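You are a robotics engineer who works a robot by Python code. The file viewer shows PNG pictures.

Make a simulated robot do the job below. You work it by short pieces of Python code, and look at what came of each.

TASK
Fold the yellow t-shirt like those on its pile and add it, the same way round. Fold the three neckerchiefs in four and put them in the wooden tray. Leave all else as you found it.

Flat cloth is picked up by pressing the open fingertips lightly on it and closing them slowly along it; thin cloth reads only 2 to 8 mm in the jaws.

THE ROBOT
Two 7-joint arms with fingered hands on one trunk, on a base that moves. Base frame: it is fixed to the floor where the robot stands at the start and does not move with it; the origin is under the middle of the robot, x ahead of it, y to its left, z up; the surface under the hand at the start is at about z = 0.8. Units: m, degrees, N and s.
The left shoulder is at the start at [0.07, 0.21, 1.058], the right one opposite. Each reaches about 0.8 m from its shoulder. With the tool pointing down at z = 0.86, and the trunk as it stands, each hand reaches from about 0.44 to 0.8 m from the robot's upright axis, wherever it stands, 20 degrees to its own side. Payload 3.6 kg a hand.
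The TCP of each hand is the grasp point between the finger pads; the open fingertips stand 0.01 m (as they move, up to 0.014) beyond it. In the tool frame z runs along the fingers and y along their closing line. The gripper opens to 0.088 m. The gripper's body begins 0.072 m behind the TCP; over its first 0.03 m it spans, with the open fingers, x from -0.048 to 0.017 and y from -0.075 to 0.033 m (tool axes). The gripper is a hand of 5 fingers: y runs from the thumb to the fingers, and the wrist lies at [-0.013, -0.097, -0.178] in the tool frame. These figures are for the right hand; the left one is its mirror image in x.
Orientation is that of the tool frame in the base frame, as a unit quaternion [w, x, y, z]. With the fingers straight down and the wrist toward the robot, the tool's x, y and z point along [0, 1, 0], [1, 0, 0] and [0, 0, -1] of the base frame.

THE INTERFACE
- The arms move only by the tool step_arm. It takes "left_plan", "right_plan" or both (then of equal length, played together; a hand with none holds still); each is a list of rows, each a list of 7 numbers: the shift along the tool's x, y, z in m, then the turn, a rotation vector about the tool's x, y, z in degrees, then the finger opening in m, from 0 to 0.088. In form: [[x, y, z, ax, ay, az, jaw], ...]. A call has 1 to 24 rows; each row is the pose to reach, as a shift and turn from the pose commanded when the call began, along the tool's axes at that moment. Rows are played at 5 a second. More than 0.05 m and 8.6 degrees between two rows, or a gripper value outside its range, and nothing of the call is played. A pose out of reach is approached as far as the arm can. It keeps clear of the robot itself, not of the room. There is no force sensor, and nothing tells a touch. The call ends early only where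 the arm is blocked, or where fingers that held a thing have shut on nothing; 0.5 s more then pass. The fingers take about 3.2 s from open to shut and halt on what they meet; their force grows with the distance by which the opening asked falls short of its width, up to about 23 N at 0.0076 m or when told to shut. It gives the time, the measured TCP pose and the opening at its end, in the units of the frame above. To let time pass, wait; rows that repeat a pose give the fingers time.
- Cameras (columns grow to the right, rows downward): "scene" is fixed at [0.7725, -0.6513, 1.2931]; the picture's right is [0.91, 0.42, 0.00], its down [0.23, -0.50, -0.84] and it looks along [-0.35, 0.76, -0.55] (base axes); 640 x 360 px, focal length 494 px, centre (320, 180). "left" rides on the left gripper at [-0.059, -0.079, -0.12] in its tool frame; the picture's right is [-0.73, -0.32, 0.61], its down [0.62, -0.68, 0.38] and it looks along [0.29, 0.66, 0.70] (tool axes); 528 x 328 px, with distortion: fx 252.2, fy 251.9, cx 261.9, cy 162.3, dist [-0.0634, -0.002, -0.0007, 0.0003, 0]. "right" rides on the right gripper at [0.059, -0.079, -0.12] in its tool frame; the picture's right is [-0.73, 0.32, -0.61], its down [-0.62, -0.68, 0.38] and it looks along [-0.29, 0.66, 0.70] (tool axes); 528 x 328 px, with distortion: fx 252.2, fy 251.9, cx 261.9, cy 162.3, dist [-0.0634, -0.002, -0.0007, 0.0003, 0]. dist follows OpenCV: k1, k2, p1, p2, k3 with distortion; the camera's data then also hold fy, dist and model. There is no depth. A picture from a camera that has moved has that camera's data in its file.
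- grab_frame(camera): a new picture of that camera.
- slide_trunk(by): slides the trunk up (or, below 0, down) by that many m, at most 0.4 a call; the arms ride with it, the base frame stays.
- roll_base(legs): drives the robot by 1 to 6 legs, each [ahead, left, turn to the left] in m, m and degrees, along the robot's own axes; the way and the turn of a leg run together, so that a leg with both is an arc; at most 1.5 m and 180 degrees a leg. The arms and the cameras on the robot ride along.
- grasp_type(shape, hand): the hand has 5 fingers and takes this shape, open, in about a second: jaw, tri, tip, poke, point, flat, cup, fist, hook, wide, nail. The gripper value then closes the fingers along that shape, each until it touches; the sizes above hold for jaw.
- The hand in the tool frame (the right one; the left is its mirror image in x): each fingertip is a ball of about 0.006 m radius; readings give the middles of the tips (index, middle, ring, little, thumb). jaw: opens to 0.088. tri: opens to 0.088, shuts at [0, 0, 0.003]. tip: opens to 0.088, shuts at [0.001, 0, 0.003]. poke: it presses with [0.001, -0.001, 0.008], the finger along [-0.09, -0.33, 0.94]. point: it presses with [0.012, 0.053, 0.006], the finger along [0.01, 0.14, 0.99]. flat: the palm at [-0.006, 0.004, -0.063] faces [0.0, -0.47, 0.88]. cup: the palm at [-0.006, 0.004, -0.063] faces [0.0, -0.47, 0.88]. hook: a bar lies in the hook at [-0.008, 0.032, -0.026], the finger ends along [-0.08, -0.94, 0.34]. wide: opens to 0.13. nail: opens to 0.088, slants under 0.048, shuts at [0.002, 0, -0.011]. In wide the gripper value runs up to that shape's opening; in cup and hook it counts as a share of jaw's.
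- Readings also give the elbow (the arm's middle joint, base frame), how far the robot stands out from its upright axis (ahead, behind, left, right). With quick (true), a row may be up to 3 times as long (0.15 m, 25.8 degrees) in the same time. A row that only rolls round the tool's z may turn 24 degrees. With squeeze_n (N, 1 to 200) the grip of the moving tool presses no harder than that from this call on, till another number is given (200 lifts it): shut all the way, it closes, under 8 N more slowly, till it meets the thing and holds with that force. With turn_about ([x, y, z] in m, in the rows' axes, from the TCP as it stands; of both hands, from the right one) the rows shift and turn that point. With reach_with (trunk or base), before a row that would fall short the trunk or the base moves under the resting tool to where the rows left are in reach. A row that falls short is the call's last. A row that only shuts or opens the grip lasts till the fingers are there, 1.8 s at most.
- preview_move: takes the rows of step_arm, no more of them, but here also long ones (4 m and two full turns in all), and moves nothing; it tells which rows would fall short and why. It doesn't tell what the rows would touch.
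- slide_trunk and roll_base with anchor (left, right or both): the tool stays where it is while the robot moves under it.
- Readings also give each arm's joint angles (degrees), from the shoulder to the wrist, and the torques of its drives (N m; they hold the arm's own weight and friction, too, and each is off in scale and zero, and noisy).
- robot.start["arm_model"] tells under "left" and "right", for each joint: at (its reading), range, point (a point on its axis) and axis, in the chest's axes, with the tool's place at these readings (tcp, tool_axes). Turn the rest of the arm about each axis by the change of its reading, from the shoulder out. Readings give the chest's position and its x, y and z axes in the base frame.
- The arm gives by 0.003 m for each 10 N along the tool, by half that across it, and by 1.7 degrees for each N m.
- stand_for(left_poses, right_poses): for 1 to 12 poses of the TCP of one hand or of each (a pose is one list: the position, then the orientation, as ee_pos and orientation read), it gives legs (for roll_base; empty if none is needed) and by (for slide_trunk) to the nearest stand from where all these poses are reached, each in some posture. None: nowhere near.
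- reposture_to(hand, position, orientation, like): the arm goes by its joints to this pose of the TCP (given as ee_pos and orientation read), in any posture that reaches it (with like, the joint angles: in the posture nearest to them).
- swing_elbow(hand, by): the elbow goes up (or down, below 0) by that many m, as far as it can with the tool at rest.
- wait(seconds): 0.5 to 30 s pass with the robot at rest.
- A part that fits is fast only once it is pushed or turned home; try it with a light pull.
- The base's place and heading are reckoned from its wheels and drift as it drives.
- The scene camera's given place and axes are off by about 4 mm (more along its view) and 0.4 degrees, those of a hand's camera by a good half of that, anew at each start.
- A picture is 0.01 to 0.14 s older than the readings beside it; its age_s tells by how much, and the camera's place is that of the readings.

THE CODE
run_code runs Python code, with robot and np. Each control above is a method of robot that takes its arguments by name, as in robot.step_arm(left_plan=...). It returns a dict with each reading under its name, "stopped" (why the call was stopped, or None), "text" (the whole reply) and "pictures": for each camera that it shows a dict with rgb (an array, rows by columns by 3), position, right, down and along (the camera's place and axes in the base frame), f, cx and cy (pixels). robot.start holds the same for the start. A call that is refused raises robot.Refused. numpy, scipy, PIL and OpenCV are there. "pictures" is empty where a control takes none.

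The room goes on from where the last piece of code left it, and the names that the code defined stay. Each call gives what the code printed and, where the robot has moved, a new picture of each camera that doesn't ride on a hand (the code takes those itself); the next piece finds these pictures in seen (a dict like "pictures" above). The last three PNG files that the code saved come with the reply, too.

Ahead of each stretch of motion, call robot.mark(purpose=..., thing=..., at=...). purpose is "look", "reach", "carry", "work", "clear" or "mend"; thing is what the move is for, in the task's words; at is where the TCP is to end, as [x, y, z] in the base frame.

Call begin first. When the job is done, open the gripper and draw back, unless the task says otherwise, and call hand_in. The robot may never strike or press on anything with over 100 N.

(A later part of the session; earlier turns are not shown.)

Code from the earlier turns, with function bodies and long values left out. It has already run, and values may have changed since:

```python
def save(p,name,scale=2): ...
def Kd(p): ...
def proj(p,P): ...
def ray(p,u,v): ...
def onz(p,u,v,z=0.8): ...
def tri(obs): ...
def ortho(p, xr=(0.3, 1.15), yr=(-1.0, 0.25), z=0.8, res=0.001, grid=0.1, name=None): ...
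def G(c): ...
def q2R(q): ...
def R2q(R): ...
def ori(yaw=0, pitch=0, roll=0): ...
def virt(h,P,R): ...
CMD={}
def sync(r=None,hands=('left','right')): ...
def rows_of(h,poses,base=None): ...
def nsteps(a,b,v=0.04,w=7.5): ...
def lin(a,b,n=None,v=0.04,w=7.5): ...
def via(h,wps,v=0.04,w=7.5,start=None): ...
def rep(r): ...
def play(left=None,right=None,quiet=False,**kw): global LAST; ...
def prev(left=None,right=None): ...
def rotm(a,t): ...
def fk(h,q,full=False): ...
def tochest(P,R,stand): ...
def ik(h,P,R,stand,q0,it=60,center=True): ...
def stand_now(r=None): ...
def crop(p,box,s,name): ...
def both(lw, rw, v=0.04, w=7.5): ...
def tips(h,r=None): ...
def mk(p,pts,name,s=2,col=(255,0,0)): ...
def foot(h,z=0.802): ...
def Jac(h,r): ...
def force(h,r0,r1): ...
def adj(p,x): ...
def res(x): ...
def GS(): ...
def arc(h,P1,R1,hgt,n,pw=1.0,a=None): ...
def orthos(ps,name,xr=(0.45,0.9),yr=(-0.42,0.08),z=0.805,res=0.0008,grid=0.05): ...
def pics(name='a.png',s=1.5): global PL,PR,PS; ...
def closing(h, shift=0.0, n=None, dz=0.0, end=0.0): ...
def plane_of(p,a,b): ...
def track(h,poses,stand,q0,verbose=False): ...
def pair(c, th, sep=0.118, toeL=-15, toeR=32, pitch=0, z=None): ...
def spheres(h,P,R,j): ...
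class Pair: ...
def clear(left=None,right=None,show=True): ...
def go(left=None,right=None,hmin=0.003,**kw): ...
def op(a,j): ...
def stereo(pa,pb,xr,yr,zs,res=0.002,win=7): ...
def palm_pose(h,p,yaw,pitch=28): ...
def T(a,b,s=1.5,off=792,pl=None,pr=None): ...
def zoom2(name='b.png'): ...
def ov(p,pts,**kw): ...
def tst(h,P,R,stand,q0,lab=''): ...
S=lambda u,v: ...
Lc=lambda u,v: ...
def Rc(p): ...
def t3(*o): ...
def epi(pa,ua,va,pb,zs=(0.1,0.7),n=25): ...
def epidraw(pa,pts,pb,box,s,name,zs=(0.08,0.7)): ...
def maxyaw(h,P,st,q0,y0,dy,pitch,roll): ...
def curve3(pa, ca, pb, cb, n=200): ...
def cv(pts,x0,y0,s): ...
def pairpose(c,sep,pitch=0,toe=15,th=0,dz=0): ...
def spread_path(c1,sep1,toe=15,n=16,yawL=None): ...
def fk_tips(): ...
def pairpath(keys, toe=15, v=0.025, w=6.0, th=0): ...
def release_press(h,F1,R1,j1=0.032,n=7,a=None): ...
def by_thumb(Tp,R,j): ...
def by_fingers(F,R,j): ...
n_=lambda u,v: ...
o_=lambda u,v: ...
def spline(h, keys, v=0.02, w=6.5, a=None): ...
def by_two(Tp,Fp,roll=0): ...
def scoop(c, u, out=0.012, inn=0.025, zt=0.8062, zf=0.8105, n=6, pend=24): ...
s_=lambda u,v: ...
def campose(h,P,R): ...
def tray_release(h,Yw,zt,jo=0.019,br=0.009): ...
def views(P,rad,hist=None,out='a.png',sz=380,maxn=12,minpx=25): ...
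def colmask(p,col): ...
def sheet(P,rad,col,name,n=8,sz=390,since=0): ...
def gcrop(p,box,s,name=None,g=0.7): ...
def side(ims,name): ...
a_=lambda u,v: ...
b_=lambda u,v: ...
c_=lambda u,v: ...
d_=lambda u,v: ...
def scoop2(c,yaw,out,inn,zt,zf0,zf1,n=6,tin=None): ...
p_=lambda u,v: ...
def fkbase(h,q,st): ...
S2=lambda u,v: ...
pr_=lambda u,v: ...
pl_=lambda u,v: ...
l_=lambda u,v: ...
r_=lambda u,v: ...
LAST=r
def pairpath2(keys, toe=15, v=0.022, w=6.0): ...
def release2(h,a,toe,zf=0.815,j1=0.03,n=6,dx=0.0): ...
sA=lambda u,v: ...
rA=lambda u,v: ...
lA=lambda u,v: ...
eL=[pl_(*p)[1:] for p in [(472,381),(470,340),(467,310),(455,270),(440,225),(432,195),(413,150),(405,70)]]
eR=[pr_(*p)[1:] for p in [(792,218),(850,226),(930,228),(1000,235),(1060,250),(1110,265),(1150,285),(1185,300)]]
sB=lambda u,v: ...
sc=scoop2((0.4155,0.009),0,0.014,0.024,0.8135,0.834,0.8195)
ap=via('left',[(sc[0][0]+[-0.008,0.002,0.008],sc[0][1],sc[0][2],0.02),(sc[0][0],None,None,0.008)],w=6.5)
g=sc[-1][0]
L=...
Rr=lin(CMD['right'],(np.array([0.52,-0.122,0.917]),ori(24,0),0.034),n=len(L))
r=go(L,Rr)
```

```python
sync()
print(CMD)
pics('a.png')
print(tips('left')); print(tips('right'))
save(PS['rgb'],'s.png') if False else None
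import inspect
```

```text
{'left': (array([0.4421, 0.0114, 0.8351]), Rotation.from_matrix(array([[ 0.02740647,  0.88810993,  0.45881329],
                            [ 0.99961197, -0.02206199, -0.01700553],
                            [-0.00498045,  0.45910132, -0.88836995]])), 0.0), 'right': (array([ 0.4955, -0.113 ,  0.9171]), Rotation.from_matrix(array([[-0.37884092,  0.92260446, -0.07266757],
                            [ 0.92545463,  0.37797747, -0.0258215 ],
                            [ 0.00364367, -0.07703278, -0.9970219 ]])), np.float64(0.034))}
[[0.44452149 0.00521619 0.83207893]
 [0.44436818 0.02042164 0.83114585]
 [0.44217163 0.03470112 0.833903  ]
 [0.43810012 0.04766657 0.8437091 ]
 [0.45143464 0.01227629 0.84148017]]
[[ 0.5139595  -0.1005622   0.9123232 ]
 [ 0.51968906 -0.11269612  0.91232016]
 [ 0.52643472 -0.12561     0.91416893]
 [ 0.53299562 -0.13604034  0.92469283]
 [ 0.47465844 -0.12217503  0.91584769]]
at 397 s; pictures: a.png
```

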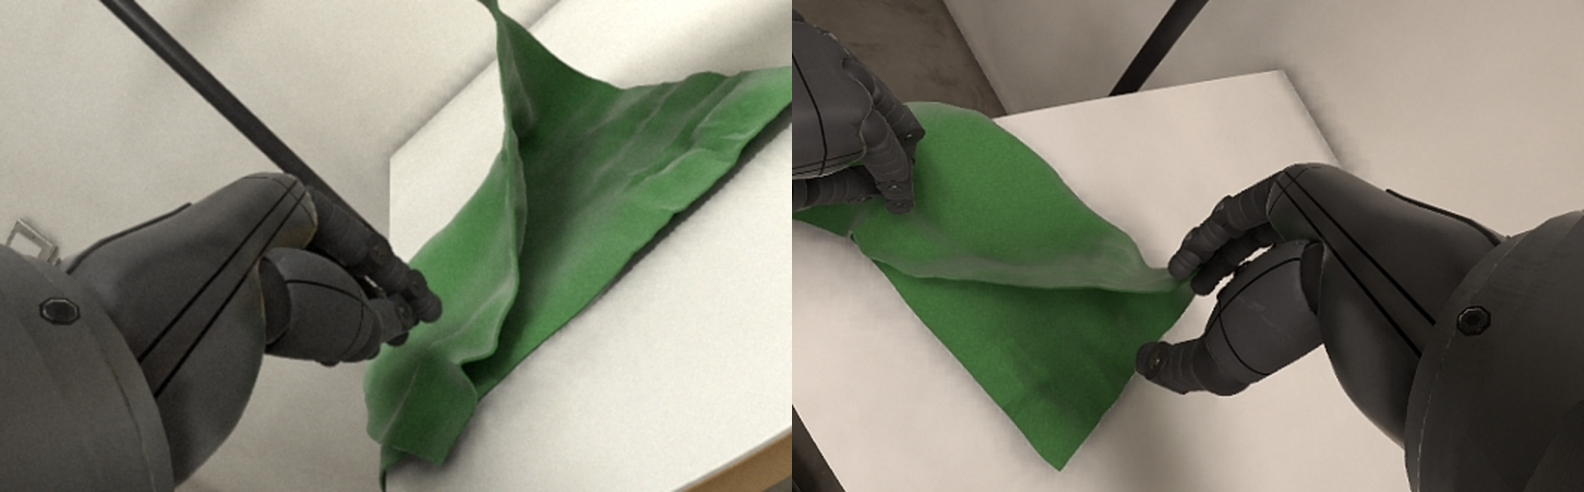

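```python
save(PS,'s.png',2)
side([gcrop(PL,(200,130,400,328),4),gcrop(PR,(0,40,300,328),2.75)],'b.png')
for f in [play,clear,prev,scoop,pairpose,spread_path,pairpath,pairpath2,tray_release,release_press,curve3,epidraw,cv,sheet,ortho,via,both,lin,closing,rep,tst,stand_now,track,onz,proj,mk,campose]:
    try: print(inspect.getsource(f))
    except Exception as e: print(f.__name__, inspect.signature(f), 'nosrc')
```

```text
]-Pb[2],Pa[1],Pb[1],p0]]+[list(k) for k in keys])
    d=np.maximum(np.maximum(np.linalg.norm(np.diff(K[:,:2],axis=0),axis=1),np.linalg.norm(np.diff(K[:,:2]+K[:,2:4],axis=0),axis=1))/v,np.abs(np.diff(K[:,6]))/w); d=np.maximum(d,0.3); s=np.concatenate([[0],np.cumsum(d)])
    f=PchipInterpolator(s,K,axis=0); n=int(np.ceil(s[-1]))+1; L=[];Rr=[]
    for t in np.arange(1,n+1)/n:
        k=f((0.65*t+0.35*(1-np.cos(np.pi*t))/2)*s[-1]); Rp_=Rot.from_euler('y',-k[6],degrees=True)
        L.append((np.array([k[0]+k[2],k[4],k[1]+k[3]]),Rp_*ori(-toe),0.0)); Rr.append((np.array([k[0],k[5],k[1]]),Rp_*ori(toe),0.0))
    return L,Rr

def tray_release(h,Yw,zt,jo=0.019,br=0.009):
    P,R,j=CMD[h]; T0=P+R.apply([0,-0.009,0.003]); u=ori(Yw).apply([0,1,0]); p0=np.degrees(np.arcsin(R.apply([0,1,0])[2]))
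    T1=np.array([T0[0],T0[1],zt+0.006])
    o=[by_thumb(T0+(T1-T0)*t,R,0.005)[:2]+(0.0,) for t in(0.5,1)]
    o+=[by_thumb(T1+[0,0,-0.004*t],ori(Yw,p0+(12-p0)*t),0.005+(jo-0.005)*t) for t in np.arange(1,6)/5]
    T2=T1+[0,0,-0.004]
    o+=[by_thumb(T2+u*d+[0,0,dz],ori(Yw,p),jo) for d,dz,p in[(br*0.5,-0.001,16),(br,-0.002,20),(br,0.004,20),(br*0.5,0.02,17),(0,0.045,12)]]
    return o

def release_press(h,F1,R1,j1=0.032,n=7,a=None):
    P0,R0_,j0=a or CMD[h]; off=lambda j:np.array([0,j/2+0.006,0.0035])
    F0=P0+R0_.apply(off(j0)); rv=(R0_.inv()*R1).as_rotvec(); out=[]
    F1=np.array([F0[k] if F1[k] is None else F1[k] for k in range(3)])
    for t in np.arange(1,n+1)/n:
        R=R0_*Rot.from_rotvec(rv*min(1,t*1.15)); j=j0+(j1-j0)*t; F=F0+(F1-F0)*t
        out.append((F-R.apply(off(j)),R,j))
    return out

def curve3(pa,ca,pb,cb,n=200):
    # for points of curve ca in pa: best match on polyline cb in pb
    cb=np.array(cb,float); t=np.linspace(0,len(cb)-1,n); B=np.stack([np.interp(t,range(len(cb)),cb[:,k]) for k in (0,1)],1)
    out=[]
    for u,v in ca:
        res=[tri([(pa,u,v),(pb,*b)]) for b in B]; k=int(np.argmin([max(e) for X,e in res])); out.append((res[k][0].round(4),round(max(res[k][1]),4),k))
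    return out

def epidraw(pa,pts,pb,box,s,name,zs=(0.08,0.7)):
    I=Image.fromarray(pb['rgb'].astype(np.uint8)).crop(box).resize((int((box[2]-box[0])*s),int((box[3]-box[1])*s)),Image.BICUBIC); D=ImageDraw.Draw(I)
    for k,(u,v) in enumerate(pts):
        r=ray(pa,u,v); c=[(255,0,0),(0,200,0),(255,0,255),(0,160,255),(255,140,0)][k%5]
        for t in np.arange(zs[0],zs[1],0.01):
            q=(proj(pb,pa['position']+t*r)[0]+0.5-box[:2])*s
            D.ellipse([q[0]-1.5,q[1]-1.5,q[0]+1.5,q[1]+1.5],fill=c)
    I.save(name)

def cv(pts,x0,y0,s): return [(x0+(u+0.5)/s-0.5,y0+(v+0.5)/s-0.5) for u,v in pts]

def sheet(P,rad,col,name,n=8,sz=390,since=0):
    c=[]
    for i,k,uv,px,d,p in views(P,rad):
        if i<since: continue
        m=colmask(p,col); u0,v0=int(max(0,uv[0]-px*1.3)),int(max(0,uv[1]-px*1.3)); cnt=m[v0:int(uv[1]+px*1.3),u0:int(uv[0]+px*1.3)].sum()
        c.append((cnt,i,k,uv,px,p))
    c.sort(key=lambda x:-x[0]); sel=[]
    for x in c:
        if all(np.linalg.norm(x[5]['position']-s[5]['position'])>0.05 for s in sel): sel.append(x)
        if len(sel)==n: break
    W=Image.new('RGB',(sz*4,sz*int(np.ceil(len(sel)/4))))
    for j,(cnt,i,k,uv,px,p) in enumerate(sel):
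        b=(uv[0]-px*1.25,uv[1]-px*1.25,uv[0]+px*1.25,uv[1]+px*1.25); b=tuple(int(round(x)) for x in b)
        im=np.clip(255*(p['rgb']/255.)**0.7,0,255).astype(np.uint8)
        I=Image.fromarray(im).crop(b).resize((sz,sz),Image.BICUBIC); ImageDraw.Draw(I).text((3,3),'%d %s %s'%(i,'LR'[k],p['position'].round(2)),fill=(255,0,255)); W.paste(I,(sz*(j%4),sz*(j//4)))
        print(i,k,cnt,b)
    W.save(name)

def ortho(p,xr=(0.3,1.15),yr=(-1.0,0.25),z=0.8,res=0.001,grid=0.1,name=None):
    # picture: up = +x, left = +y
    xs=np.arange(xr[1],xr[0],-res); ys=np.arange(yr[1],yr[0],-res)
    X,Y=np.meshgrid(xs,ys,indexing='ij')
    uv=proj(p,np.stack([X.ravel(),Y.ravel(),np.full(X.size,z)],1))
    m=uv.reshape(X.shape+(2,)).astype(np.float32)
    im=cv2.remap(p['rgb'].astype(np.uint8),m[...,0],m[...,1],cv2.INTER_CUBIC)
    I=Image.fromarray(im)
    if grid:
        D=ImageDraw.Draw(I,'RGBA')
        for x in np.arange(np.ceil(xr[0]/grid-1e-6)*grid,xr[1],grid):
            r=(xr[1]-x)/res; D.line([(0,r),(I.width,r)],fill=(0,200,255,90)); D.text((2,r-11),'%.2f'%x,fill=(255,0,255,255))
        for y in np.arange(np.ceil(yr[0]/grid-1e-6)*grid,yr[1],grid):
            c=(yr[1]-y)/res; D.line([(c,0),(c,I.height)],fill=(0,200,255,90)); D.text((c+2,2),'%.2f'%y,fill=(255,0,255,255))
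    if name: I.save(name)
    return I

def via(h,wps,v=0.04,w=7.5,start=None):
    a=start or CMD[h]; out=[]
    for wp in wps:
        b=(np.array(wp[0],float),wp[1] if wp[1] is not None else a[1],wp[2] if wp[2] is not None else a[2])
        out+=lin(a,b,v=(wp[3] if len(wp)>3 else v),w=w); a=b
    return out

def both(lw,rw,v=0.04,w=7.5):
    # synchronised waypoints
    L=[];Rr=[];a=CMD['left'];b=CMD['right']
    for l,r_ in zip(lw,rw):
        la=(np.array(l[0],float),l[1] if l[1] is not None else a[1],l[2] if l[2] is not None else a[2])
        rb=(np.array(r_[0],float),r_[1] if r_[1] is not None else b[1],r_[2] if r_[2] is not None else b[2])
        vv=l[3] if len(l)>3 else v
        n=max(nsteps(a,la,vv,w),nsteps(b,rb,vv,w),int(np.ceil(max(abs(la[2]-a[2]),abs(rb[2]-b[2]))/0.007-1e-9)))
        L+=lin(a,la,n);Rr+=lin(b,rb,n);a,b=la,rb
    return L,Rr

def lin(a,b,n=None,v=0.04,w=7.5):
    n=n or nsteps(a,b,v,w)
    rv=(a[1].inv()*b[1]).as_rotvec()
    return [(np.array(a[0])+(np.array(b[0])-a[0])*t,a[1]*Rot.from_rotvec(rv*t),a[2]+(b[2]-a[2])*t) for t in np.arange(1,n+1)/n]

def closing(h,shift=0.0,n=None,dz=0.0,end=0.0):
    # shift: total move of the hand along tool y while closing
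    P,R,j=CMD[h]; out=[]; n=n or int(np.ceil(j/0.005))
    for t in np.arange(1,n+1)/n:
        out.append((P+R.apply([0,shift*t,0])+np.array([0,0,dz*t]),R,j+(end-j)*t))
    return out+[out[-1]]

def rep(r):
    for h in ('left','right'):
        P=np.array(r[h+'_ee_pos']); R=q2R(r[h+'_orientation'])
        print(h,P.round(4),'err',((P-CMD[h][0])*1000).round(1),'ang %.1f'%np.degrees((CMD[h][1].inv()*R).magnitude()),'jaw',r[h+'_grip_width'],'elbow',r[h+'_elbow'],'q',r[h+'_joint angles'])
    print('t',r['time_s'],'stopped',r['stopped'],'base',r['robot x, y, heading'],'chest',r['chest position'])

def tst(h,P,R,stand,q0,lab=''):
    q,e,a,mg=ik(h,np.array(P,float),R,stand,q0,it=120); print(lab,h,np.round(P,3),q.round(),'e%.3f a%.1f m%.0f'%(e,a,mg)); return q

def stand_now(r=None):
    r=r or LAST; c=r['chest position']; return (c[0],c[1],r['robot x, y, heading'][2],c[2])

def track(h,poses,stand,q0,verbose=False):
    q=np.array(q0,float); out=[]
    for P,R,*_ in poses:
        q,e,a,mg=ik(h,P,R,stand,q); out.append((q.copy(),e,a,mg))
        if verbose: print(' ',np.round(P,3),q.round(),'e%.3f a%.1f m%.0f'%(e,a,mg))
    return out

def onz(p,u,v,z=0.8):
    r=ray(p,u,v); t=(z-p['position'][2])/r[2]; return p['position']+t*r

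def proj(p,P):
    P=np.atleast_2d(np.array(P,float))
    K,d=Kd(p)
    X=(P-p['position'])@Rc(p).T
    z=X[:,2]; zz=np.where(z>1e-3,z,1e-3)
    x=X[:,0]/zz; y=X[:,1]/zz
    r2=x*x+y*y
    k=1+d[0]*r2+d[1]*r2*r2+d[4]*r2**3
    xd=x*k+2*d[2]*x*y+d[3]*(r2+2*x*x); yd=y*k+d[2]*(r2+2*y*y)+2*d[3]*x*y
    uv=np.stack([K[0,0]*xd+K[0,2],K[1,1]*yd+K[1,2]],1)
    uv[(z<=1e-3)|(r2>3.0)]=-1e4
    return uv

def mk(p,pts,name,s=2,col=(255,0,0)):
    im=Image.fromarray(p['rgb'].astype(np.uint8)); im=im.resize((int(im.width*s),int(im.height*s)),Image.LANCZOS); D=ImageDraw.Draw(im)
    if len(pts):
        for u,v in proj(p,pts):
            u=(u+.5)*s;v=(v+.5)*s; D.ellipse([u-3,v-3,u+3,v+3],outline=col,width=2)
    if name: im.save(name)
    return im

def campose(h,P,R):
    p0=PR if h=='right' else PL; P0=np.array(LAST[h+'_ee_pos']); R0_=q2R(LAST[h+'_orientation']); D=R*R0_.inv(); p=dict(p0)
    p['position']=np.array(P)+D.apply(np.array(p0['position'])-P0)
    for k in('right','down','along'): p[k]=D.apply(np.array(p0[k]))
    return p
at 397 s; pictures: s.png, b.png
```

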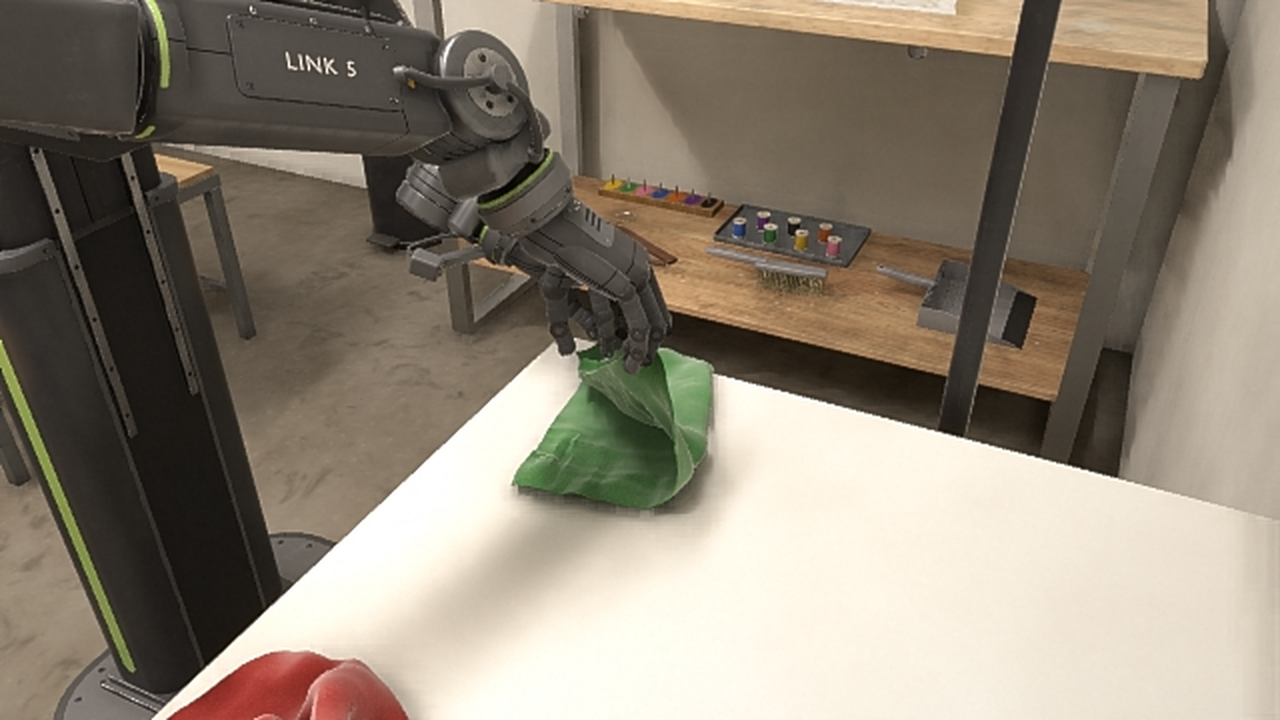

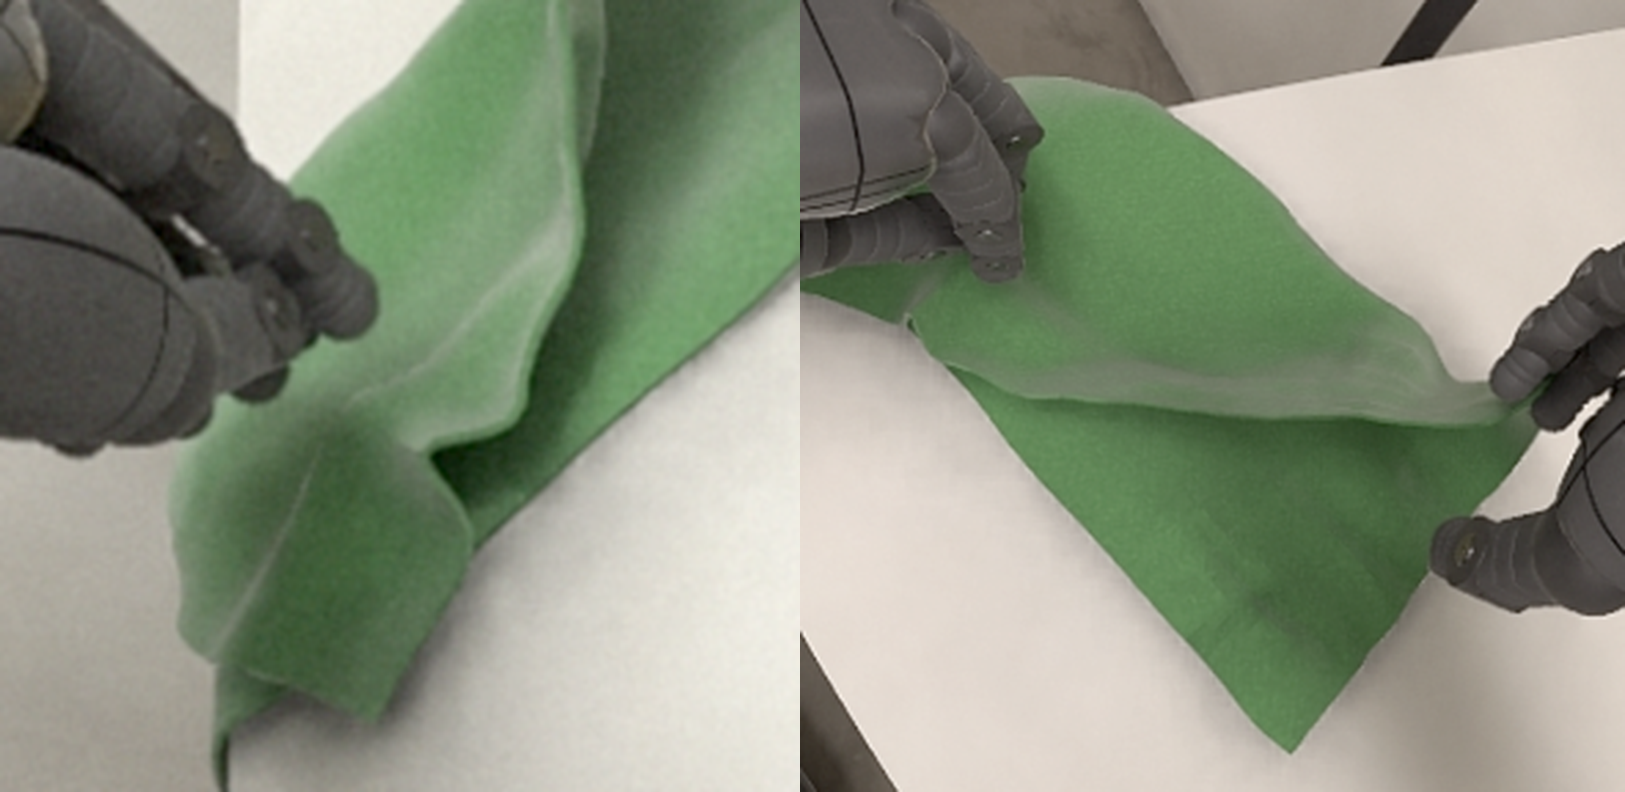

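```python
ca=cv([(378,722),(425,630),(470,540),(455,495),(432,455),(480,440),(520,420),(530,360),(560,290),(582,230),(572,130),(560,20)],200,130,4)
cb=cv([(0,292),(60,310),(108,322),(125,345),(145,362),(180,382),(220,396),(330,408),(460,418),(570,418),(630,425),(700,420)],0,40,2.75)
for o in curve3(PL,ca,PR,cb): print(o)
print('B',onz(PL,*ca[0],0.803))
print([onz(PL,*c,0.803).round(3) for c in cv([(215,660),(225,730),(300,690),(475,550),(600,435),(790,272)],200,130,4)])
print([onz(PR,*c,0.803).round(3) for c in cv([(490,752),(220,450),(150,372),(630,570),(735,435)],0,40,2.75)])
orthos([PL,PR],'a.png',xr=(0.35,0.62),yr=(-0.2,0.12),z=0.803,res=0.00042,grid=0.02)
```

```text
(array([0.4067, 0.0295, 0.7965]), 0.0013, 0)
(array([0.4148, 0.0196, 0.7979]), 0.0, 13)
(array([0.4259, 0.0096, 0.7963]), 0.0, 34)
(array([0.4258, 0.0056, 0.8052]), 0.0001, 35)
(array([0.4246, 0.0026, 0.8146]), 0.0, 34)
(array([ 0.4266, -0.0032,  0.8102]), 0.0001, 51)
(array([ 0.4285, -0.0088,  0.8073]), 0.0, 68)
(array([ 0.4303, -0.0157,  0.8135]), 0.0, 79)
(array([ 0.435 , -0.0249,  0.8166]), 0.0, 96)
(array([ 0.4412, -0.0323,  0.818 ]), 0.0, 110)
(array([ 0.4468, -0.0402,  0.8289]), 0.0002, 116)
(array([ 0.4542, -0.0493,  0.8401]), 0.0001, 124)
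B [0.40152125 0.02653693 0.803     ]
[array([0.427, 0.056, 0.803]), array([0.414, 0.054, 0.803]), array([0.413, 0.039, 0.803]), array([0.417, 0.006, 0.803]), array([ 0.422, -0.017,  0.803]), array([ 0.427, -0.05 ,  0.803])]
[array([ 0.449, -0.164,  0.803]), array([ 0.434, -0.042,  0.803]), array([ 0.429, -0.012,  0.803]), array([ 0.523, -0.15 ,  0.803]), array([ 0.6  , -0.137,  0.803])]
at 397 s; pictures: a.png
```

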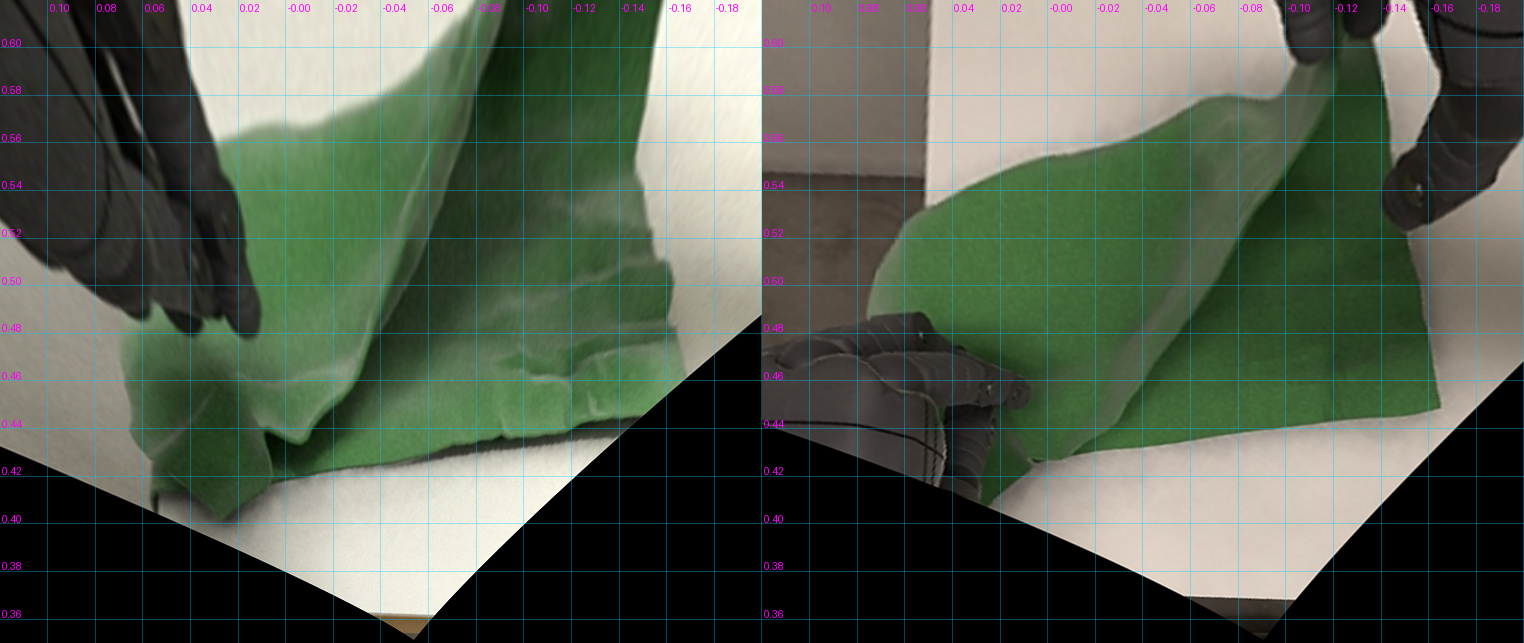

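```python
def tpath(h,keys,v=0.012,w=6.0):
    # keys: (thumb ball centre,(yaw,pitch,roll),jaw); starts from the present command
    P,R,j=CMD[h]; y=R.apply([0,1,0]); yaw=np.degrees(np.arctan2(y[1],y[0])); p=np.degrees(np.arcsin(y[2]))
    d=(ori(yaw,p).inv()*R).as_rotvec(degrees=True)[1]
    k0=(P+R.apply([0,-(j/2+0.0065),0.003]),(yaw,p,d),j)
    return [by_thumb(*x) for x in spline(h,[k0]+list(keys),v=v,w=w)]
L=tpath('left',[((0.415,-0.015,0.835),(6,36,0),0.022),((0.420,-0.048,0.825),(13,42,0),0.042),((0.438,-0.050,0.820),(15,43,0),0.045),((0.463,-0.040,0.820),(15,43,0),0.042)],v=0.014)
print(len(L)); clear(L,None); prev(L)
for x in L[::2]: print(x[0].round(3),(x[0]+x[1].apply([0,x[2]/2+0.006,0.003])).round(3),round(x[2],3))
track('left',L[::3],stand_now(),LAST['left_joint angles'],True)
```

```text
13
clear: hands 0.053 (row 11) poles 0.235 (row 12) wall 0.418
every row is in reach
left fingertips at the last pose, as now bent (base frame): [[0.486, -0.044, 0.84], [0.481, -0.025, 0.841], [0.478, -0.013, 0.843], [0.468, -0.002, 0.852], [0.484, -0.035, 0.845]]
[0.438 0.008 0.838] [0.446 0.008 0.839] 0.004
[ 0.429 -0.002  0.844] [ 0.441 -0.001  0.848] 0.012
[ 0.427 -0.014  0.848] [ 0.443 -0.012  0.855] 0.022
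[ 0.432 -0.032  0.848] [ 0.452 -0.029  0.861] 0.034
[ 0.439 -0.044  0.845] [ 0.461 -0.039  0.861] 0.042
[ 0.463 -0.044  0.842] [ 0.485 -0.038  0.859] 0.045
[ 0.48  -0.035  0.841] [ 0.502 -0.03   0.857] 0.042
  [0.438 0.008 0.838] [ -2.   7. -35. 121. -34. -61.  39.] e0.000 a0.0 m20
  [ 0.427 -0.007  0.846] [ -6.   2. -38. 119. -50. -59.  46.] e0.000 a0.0 m22
  [ 0.432 -0.032  0.848] [ -5.  -3. -42. 112. -66. -60.  57.] e0.000 a0.0 m20
  [ 0.452 -0.045  0.842] [ -1.  -7. -43. 102. -75. -62.  66.] e0.000 a0.0 m16
  [ 0.48  -0.035  0.841] [  4.  -6. -41.  99. -71. -61.  66.] e0.000 a0.0 m17
at 397 s; pictures: scene
```

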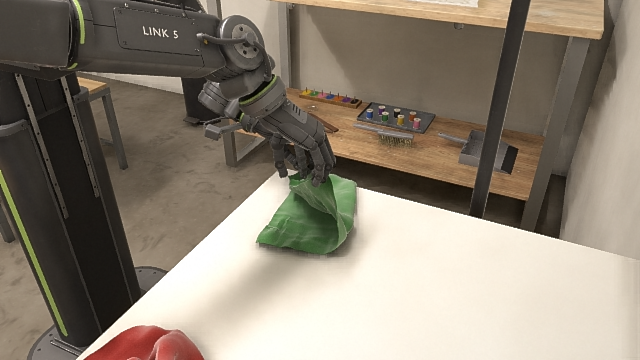

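```python
robot.mark(purpose='mend',thing='green neckerchief',at=[0.48,-0.035,0.841])
r=go(L[:-2],None)
pics('a.png')
print(tips('left').round(3))
side([gcrop(PL,(200,80,420,300),3.6),gcrop(PR,(0,60,280,300),3.0)],'b.png')
```

```text
clear: hands 0.054 (row 10) poles 0.253 (row 0) wall 0.418
left [ 0.4634 -0.0448  0.842 ] err [ 0.2 -0.6  0.1] ang 0.3 jaw 0.0444 elbow [0.094, 0.145, 0.856] q [8.0, 0.2, -50.6, 100.8, -67.1, -71.4, 69.4]
right [ 0.4955 -0.1135  0.917 ] err [ 0.  -0.5 -0.1] ang 0.1 jaw 0.0336 elbow [0.296, -0.405, 1.192] q [99.9, 34.1, -112.3, 106.0, 63.6, -52.1, 61.5]
t 400.0 stopped None base [-0.04, -0.0422, -0.4] chest [-0.0355, -0.0434, 1.1571]
[[ 0.487 -0.044  0.86 ]
 [ 0.483 -0.03   0.859]
 [ 0.478 -0.018  0.86 ]
 [ 0.469 -0.006  0.87 ]
 [ 0.444 -0.049  0.82 ]]
at 400 s; pictures: scene, a.png, b.png
```

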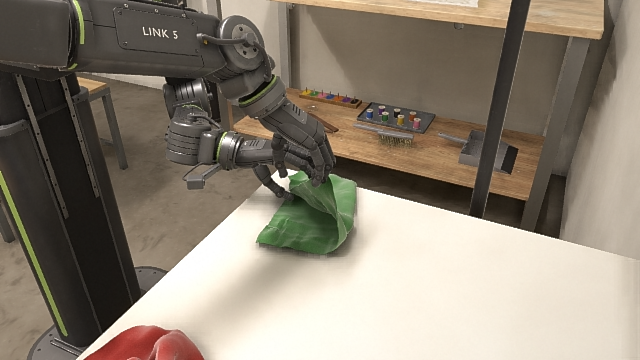

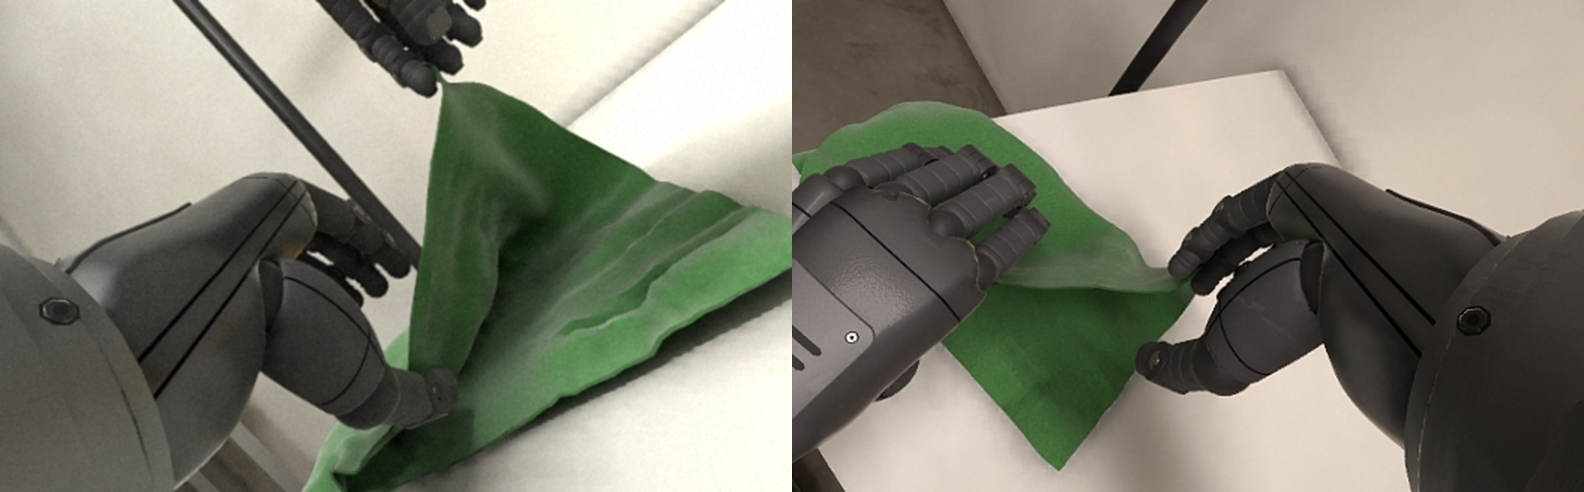

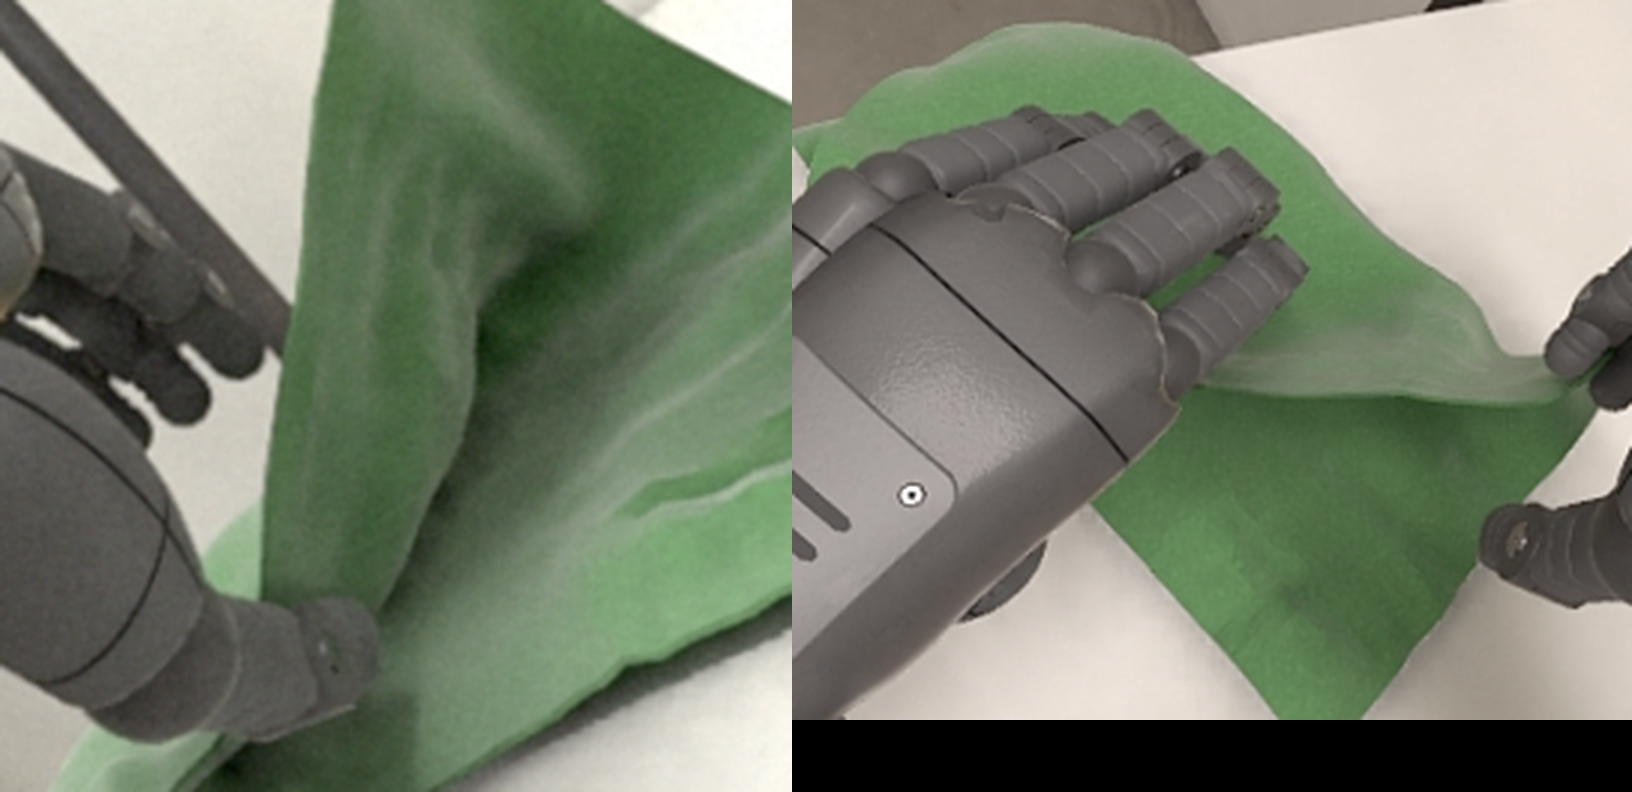

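```python
L=tpath('left',[((0.462,-0.043,0.820),(15,43,0),0.040),((0.466,-0.030,0.823),(13,43,0),0.031),((0.460,-0.012,0.829),(9,42,0),0.021)],v=0.008)
print(len(L))
r=go(L,None)
pics('a.png')
print(tips('left').round(3))
side([gcrop(PL,(180,100,400,320),3.6),gcrop(PR,(0,60,280,300),3.0)],'b.png')
```

```text
9
clear: hands 0.051 (row 1) poles 0.235 (row 5) wall 0.418
left [ 0.4704 -0.0105  0.8427] err [-0.1 -0.2  0.1] ang 0.2 jaw 0.0227 elbow [0.09, 0.189, 0.855] q [6.9, 8.2, -47.0, 108.3, -57.7, -64.9, 65.4]
right [ 0.4955 -0.1134  0.917 ] err [ 0.  -0.4 -0.1] ang 0.1 jaw 0.0336 elbow [0.296, -0.405, 1.192] q [99.9, 34.1, -112.3, 106.0, 63.6, -52.1, 61.5]
t 402.3 stopped None base [-0.04, -0.0422, -0.4] chest [-0.0356, -0.0431, 1.1571]
[[ 0.485 -0.012  0.851]
 [ 0.483  0.002  0.851]
 [ 0.479  0.014  0.853]
 [ 0.473  0.026  0.863]
 [ 0.46  -0.012  0.83 ]]
at 403 s; pictures: scene, a.png, b.png
```

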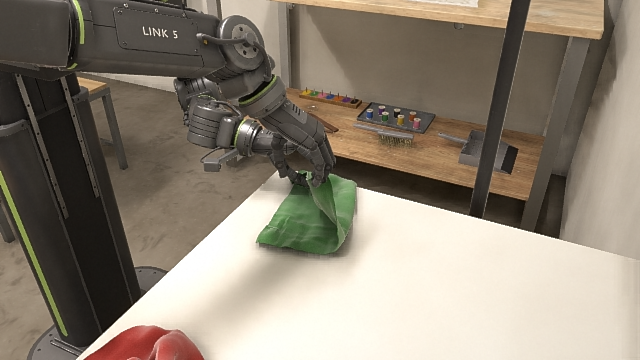

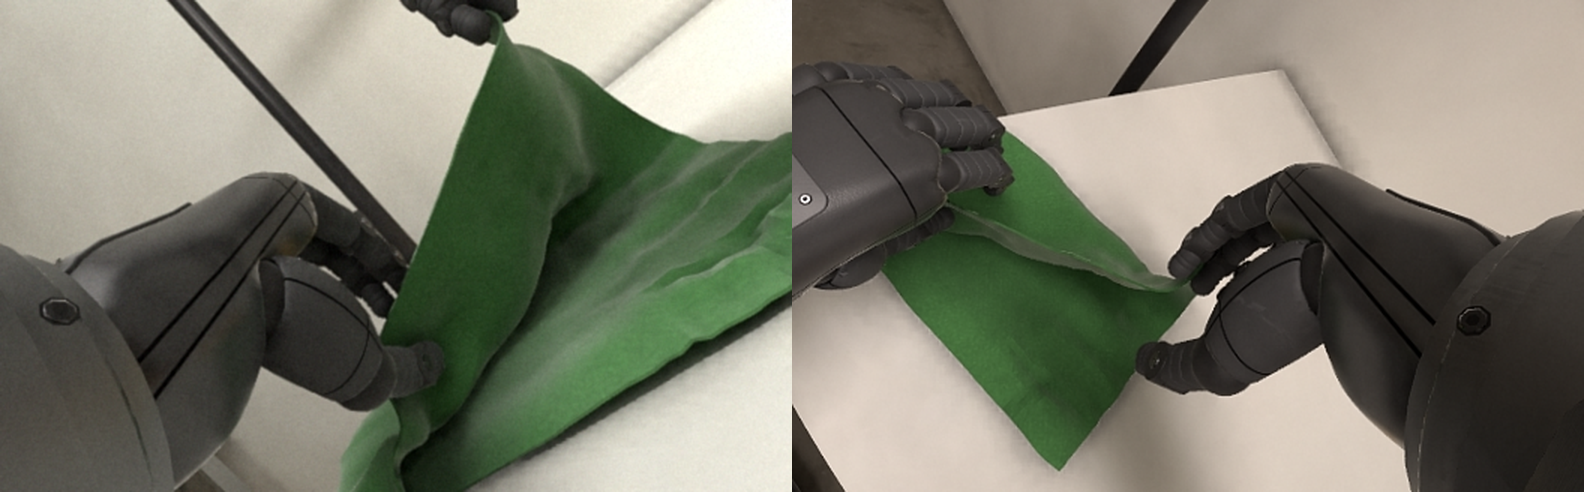

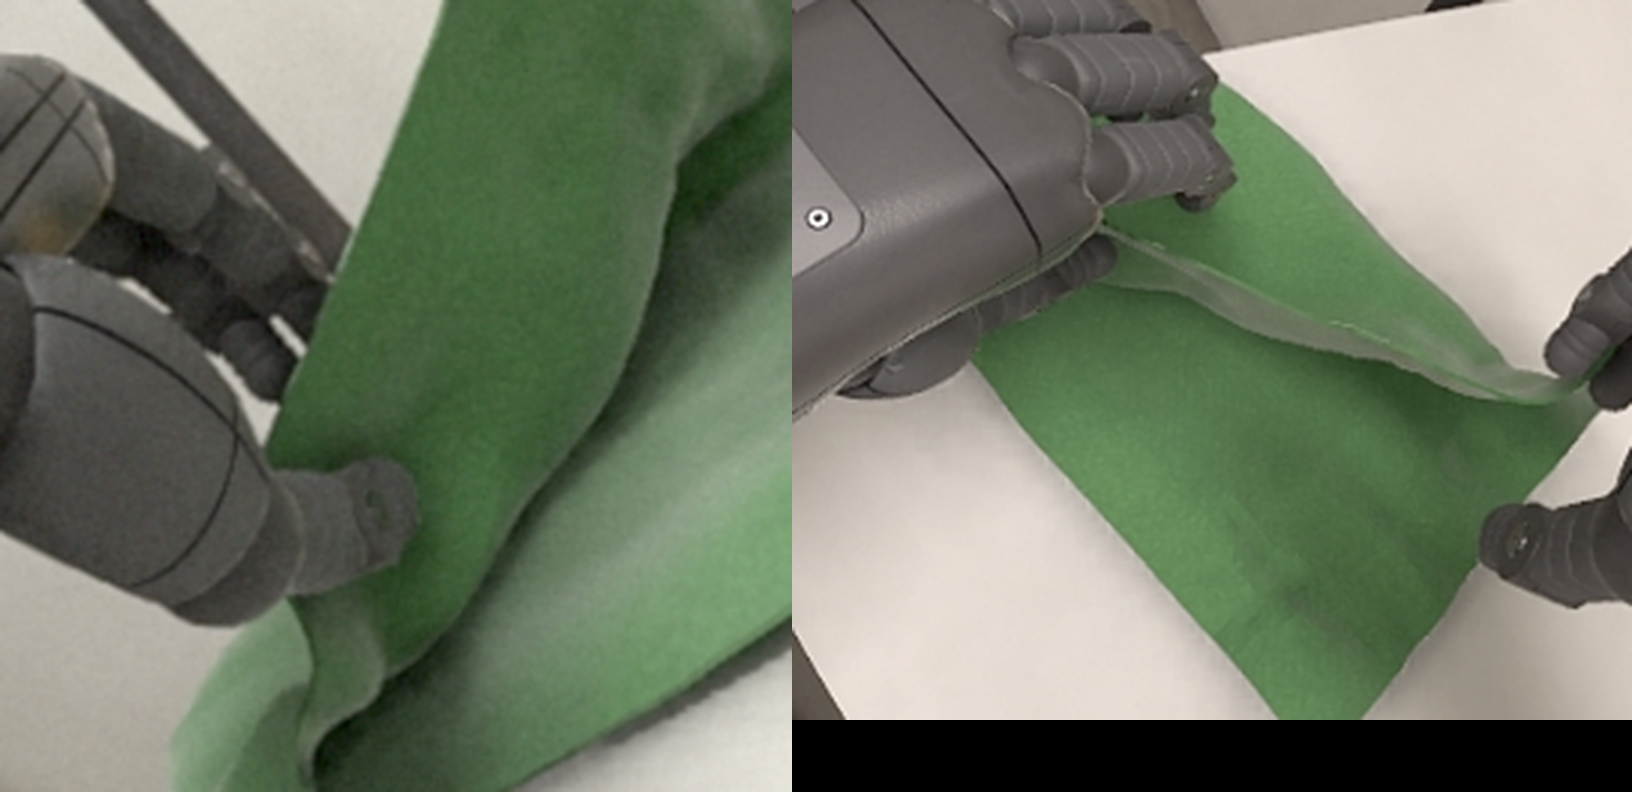

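```python
L=tpath('left',[((0.455,0.005,0.828),(5,40,0),0.018),((0.449,0.022,0.828),(0,37,0),0.015)],v=0.008)
print(len(L))
r=go(L,None)
pics('a.png')
print(tips('left').round(3))
side([gcrop(PL,(180,108,400,328),3.6),gcrop(PR,(0,60,280,300),3.0)],'b.png')
```

```text
6
clear: hands 0.087 (row 0) poles 0.239 (row 2) wall 0.418
left [0.458  0.0217 0.8389] err [-0.4 -0.3  0.1] ang 0.2 jaw 0.0168 elbow [0.081, 0.249, 0.864] q [5.2, 19.2, -43.7, 117.8, -40.8, -59.7, 58.3]
right [ 0.4955 -0.1132  0.917 ] err [ 0.  -0.2 -0.1] ang 0.0 jaw 0.0336 elbow [0.296, -0.405, 1.192] q [99.9, 34.1, -112.3, 106.0, 63.6, -52.1, 61.5]
t 404.4 stopped None base [-0.04, -0.0422, -0.4] chest [-0.0356, -0.0428, 1.1571]
[[0.47  0.016 0.844]
 [0.47  0.03  0.845]
 [0.469 0.044 0.848]
 [0.464 0.058 0.855]
 [0.448 0.022 0.829]]
at 405 s; pictures: scene, a.png, b.png
```

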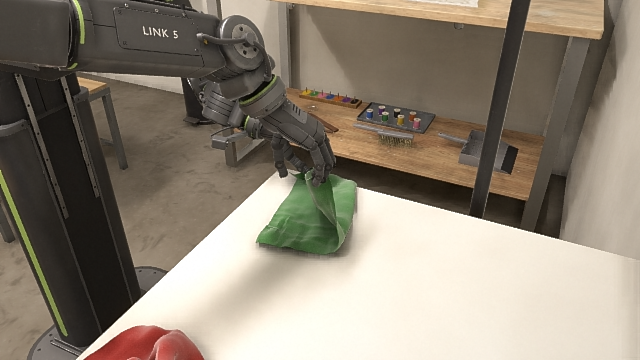

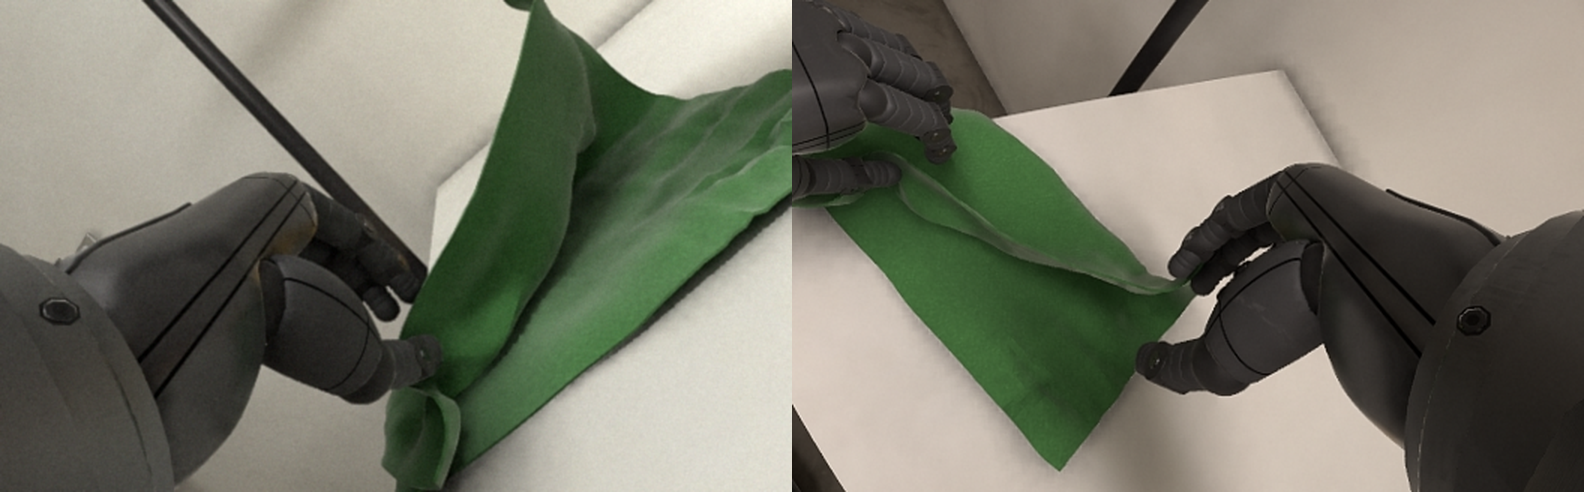

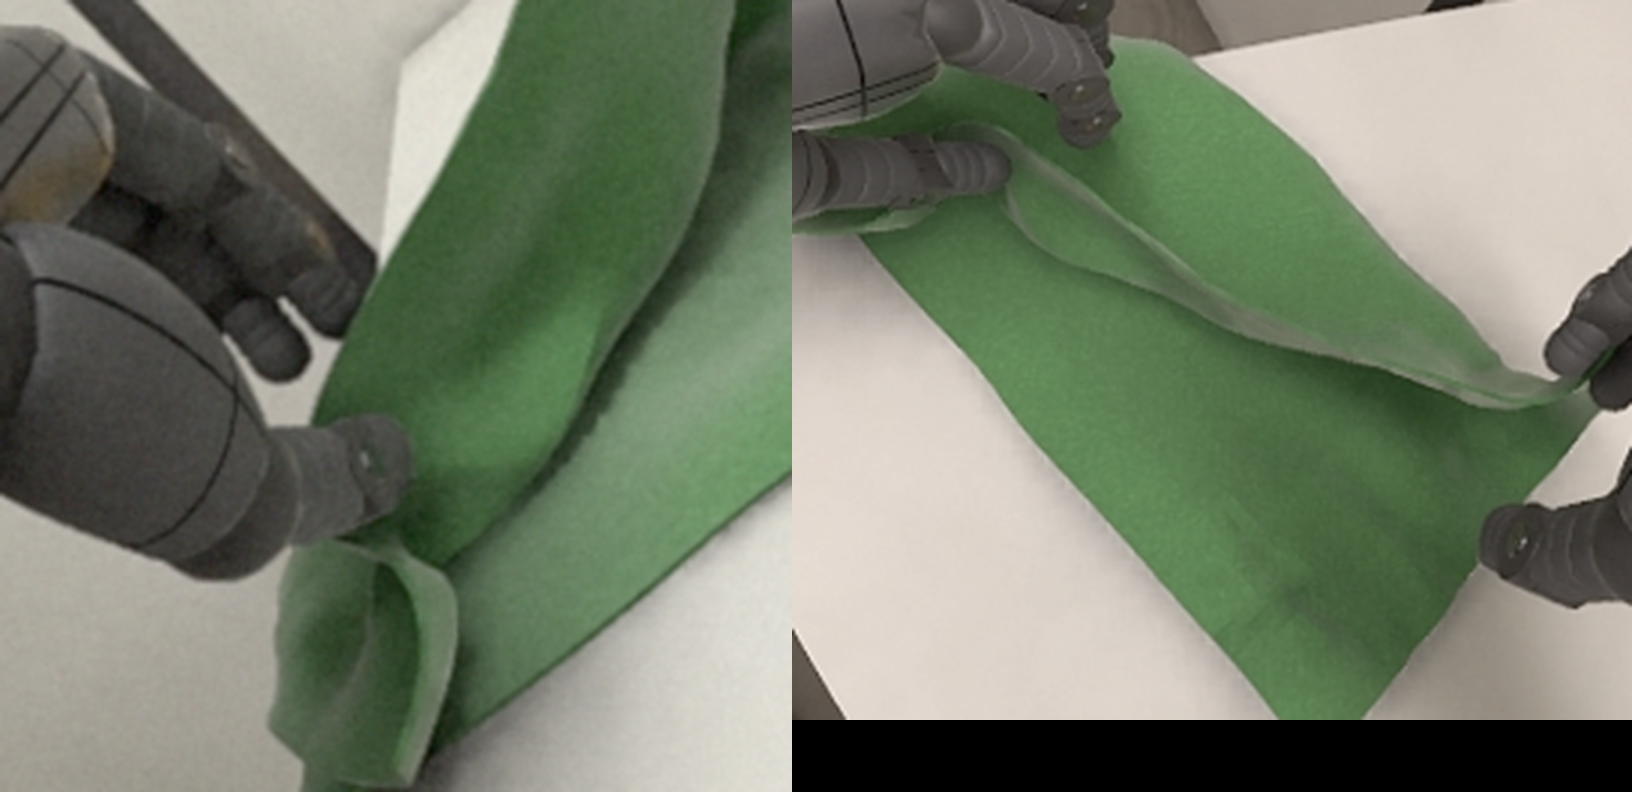

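```python
L=tpath('left',[((0.445,0.013,0.823),(2,33,0),0.021),((0.449,0.011,0.8165),(3,28,0),0.020)],v=0.006)
r=go(L,None)
pics('a.png')
print(tips('left').round(3))
side([gcrop(PL,(180,108,400,328),3.6),gcrop(PR,(0,80,160,240),4.9)],'b.png')
```

```text
clear: hands 0.106 (row 4) poles 0.232 (row 4) wall 0.418
left [0.4618 0.011  0.827 ] err [-0.3 -0.7  0.1] ang 0.2 jaw 0.0203 elbow [0.1, 0.225, 0.863] q [8.7, 14.7, -43.4, 115.2, -33.2, -68.1, 53.3]
right [ 0.4955 -0.1132  0.917 ] err [ 0.  -0.2 -0.1] ang 0.1 jaw 0.0336 elbow [0.296, -0.405, 1.193] q [99.8, 34.1, -112.3, 106.0, 63.4, -52.0, 61.5]
t 406.3 stopped None base [-0.04, -0.0422, -0.4] chest [-0.0355, -0.043, 1.1578]
[[0.477 0.006 0.831]
 [0.476 0.021 0.832]
 [0.474 0.035 0.833]
 [0.471 0.047 0.844]
 [0.448 0.011 0.818]]
at 406 s; pictures: scene, a.png, b.png
```

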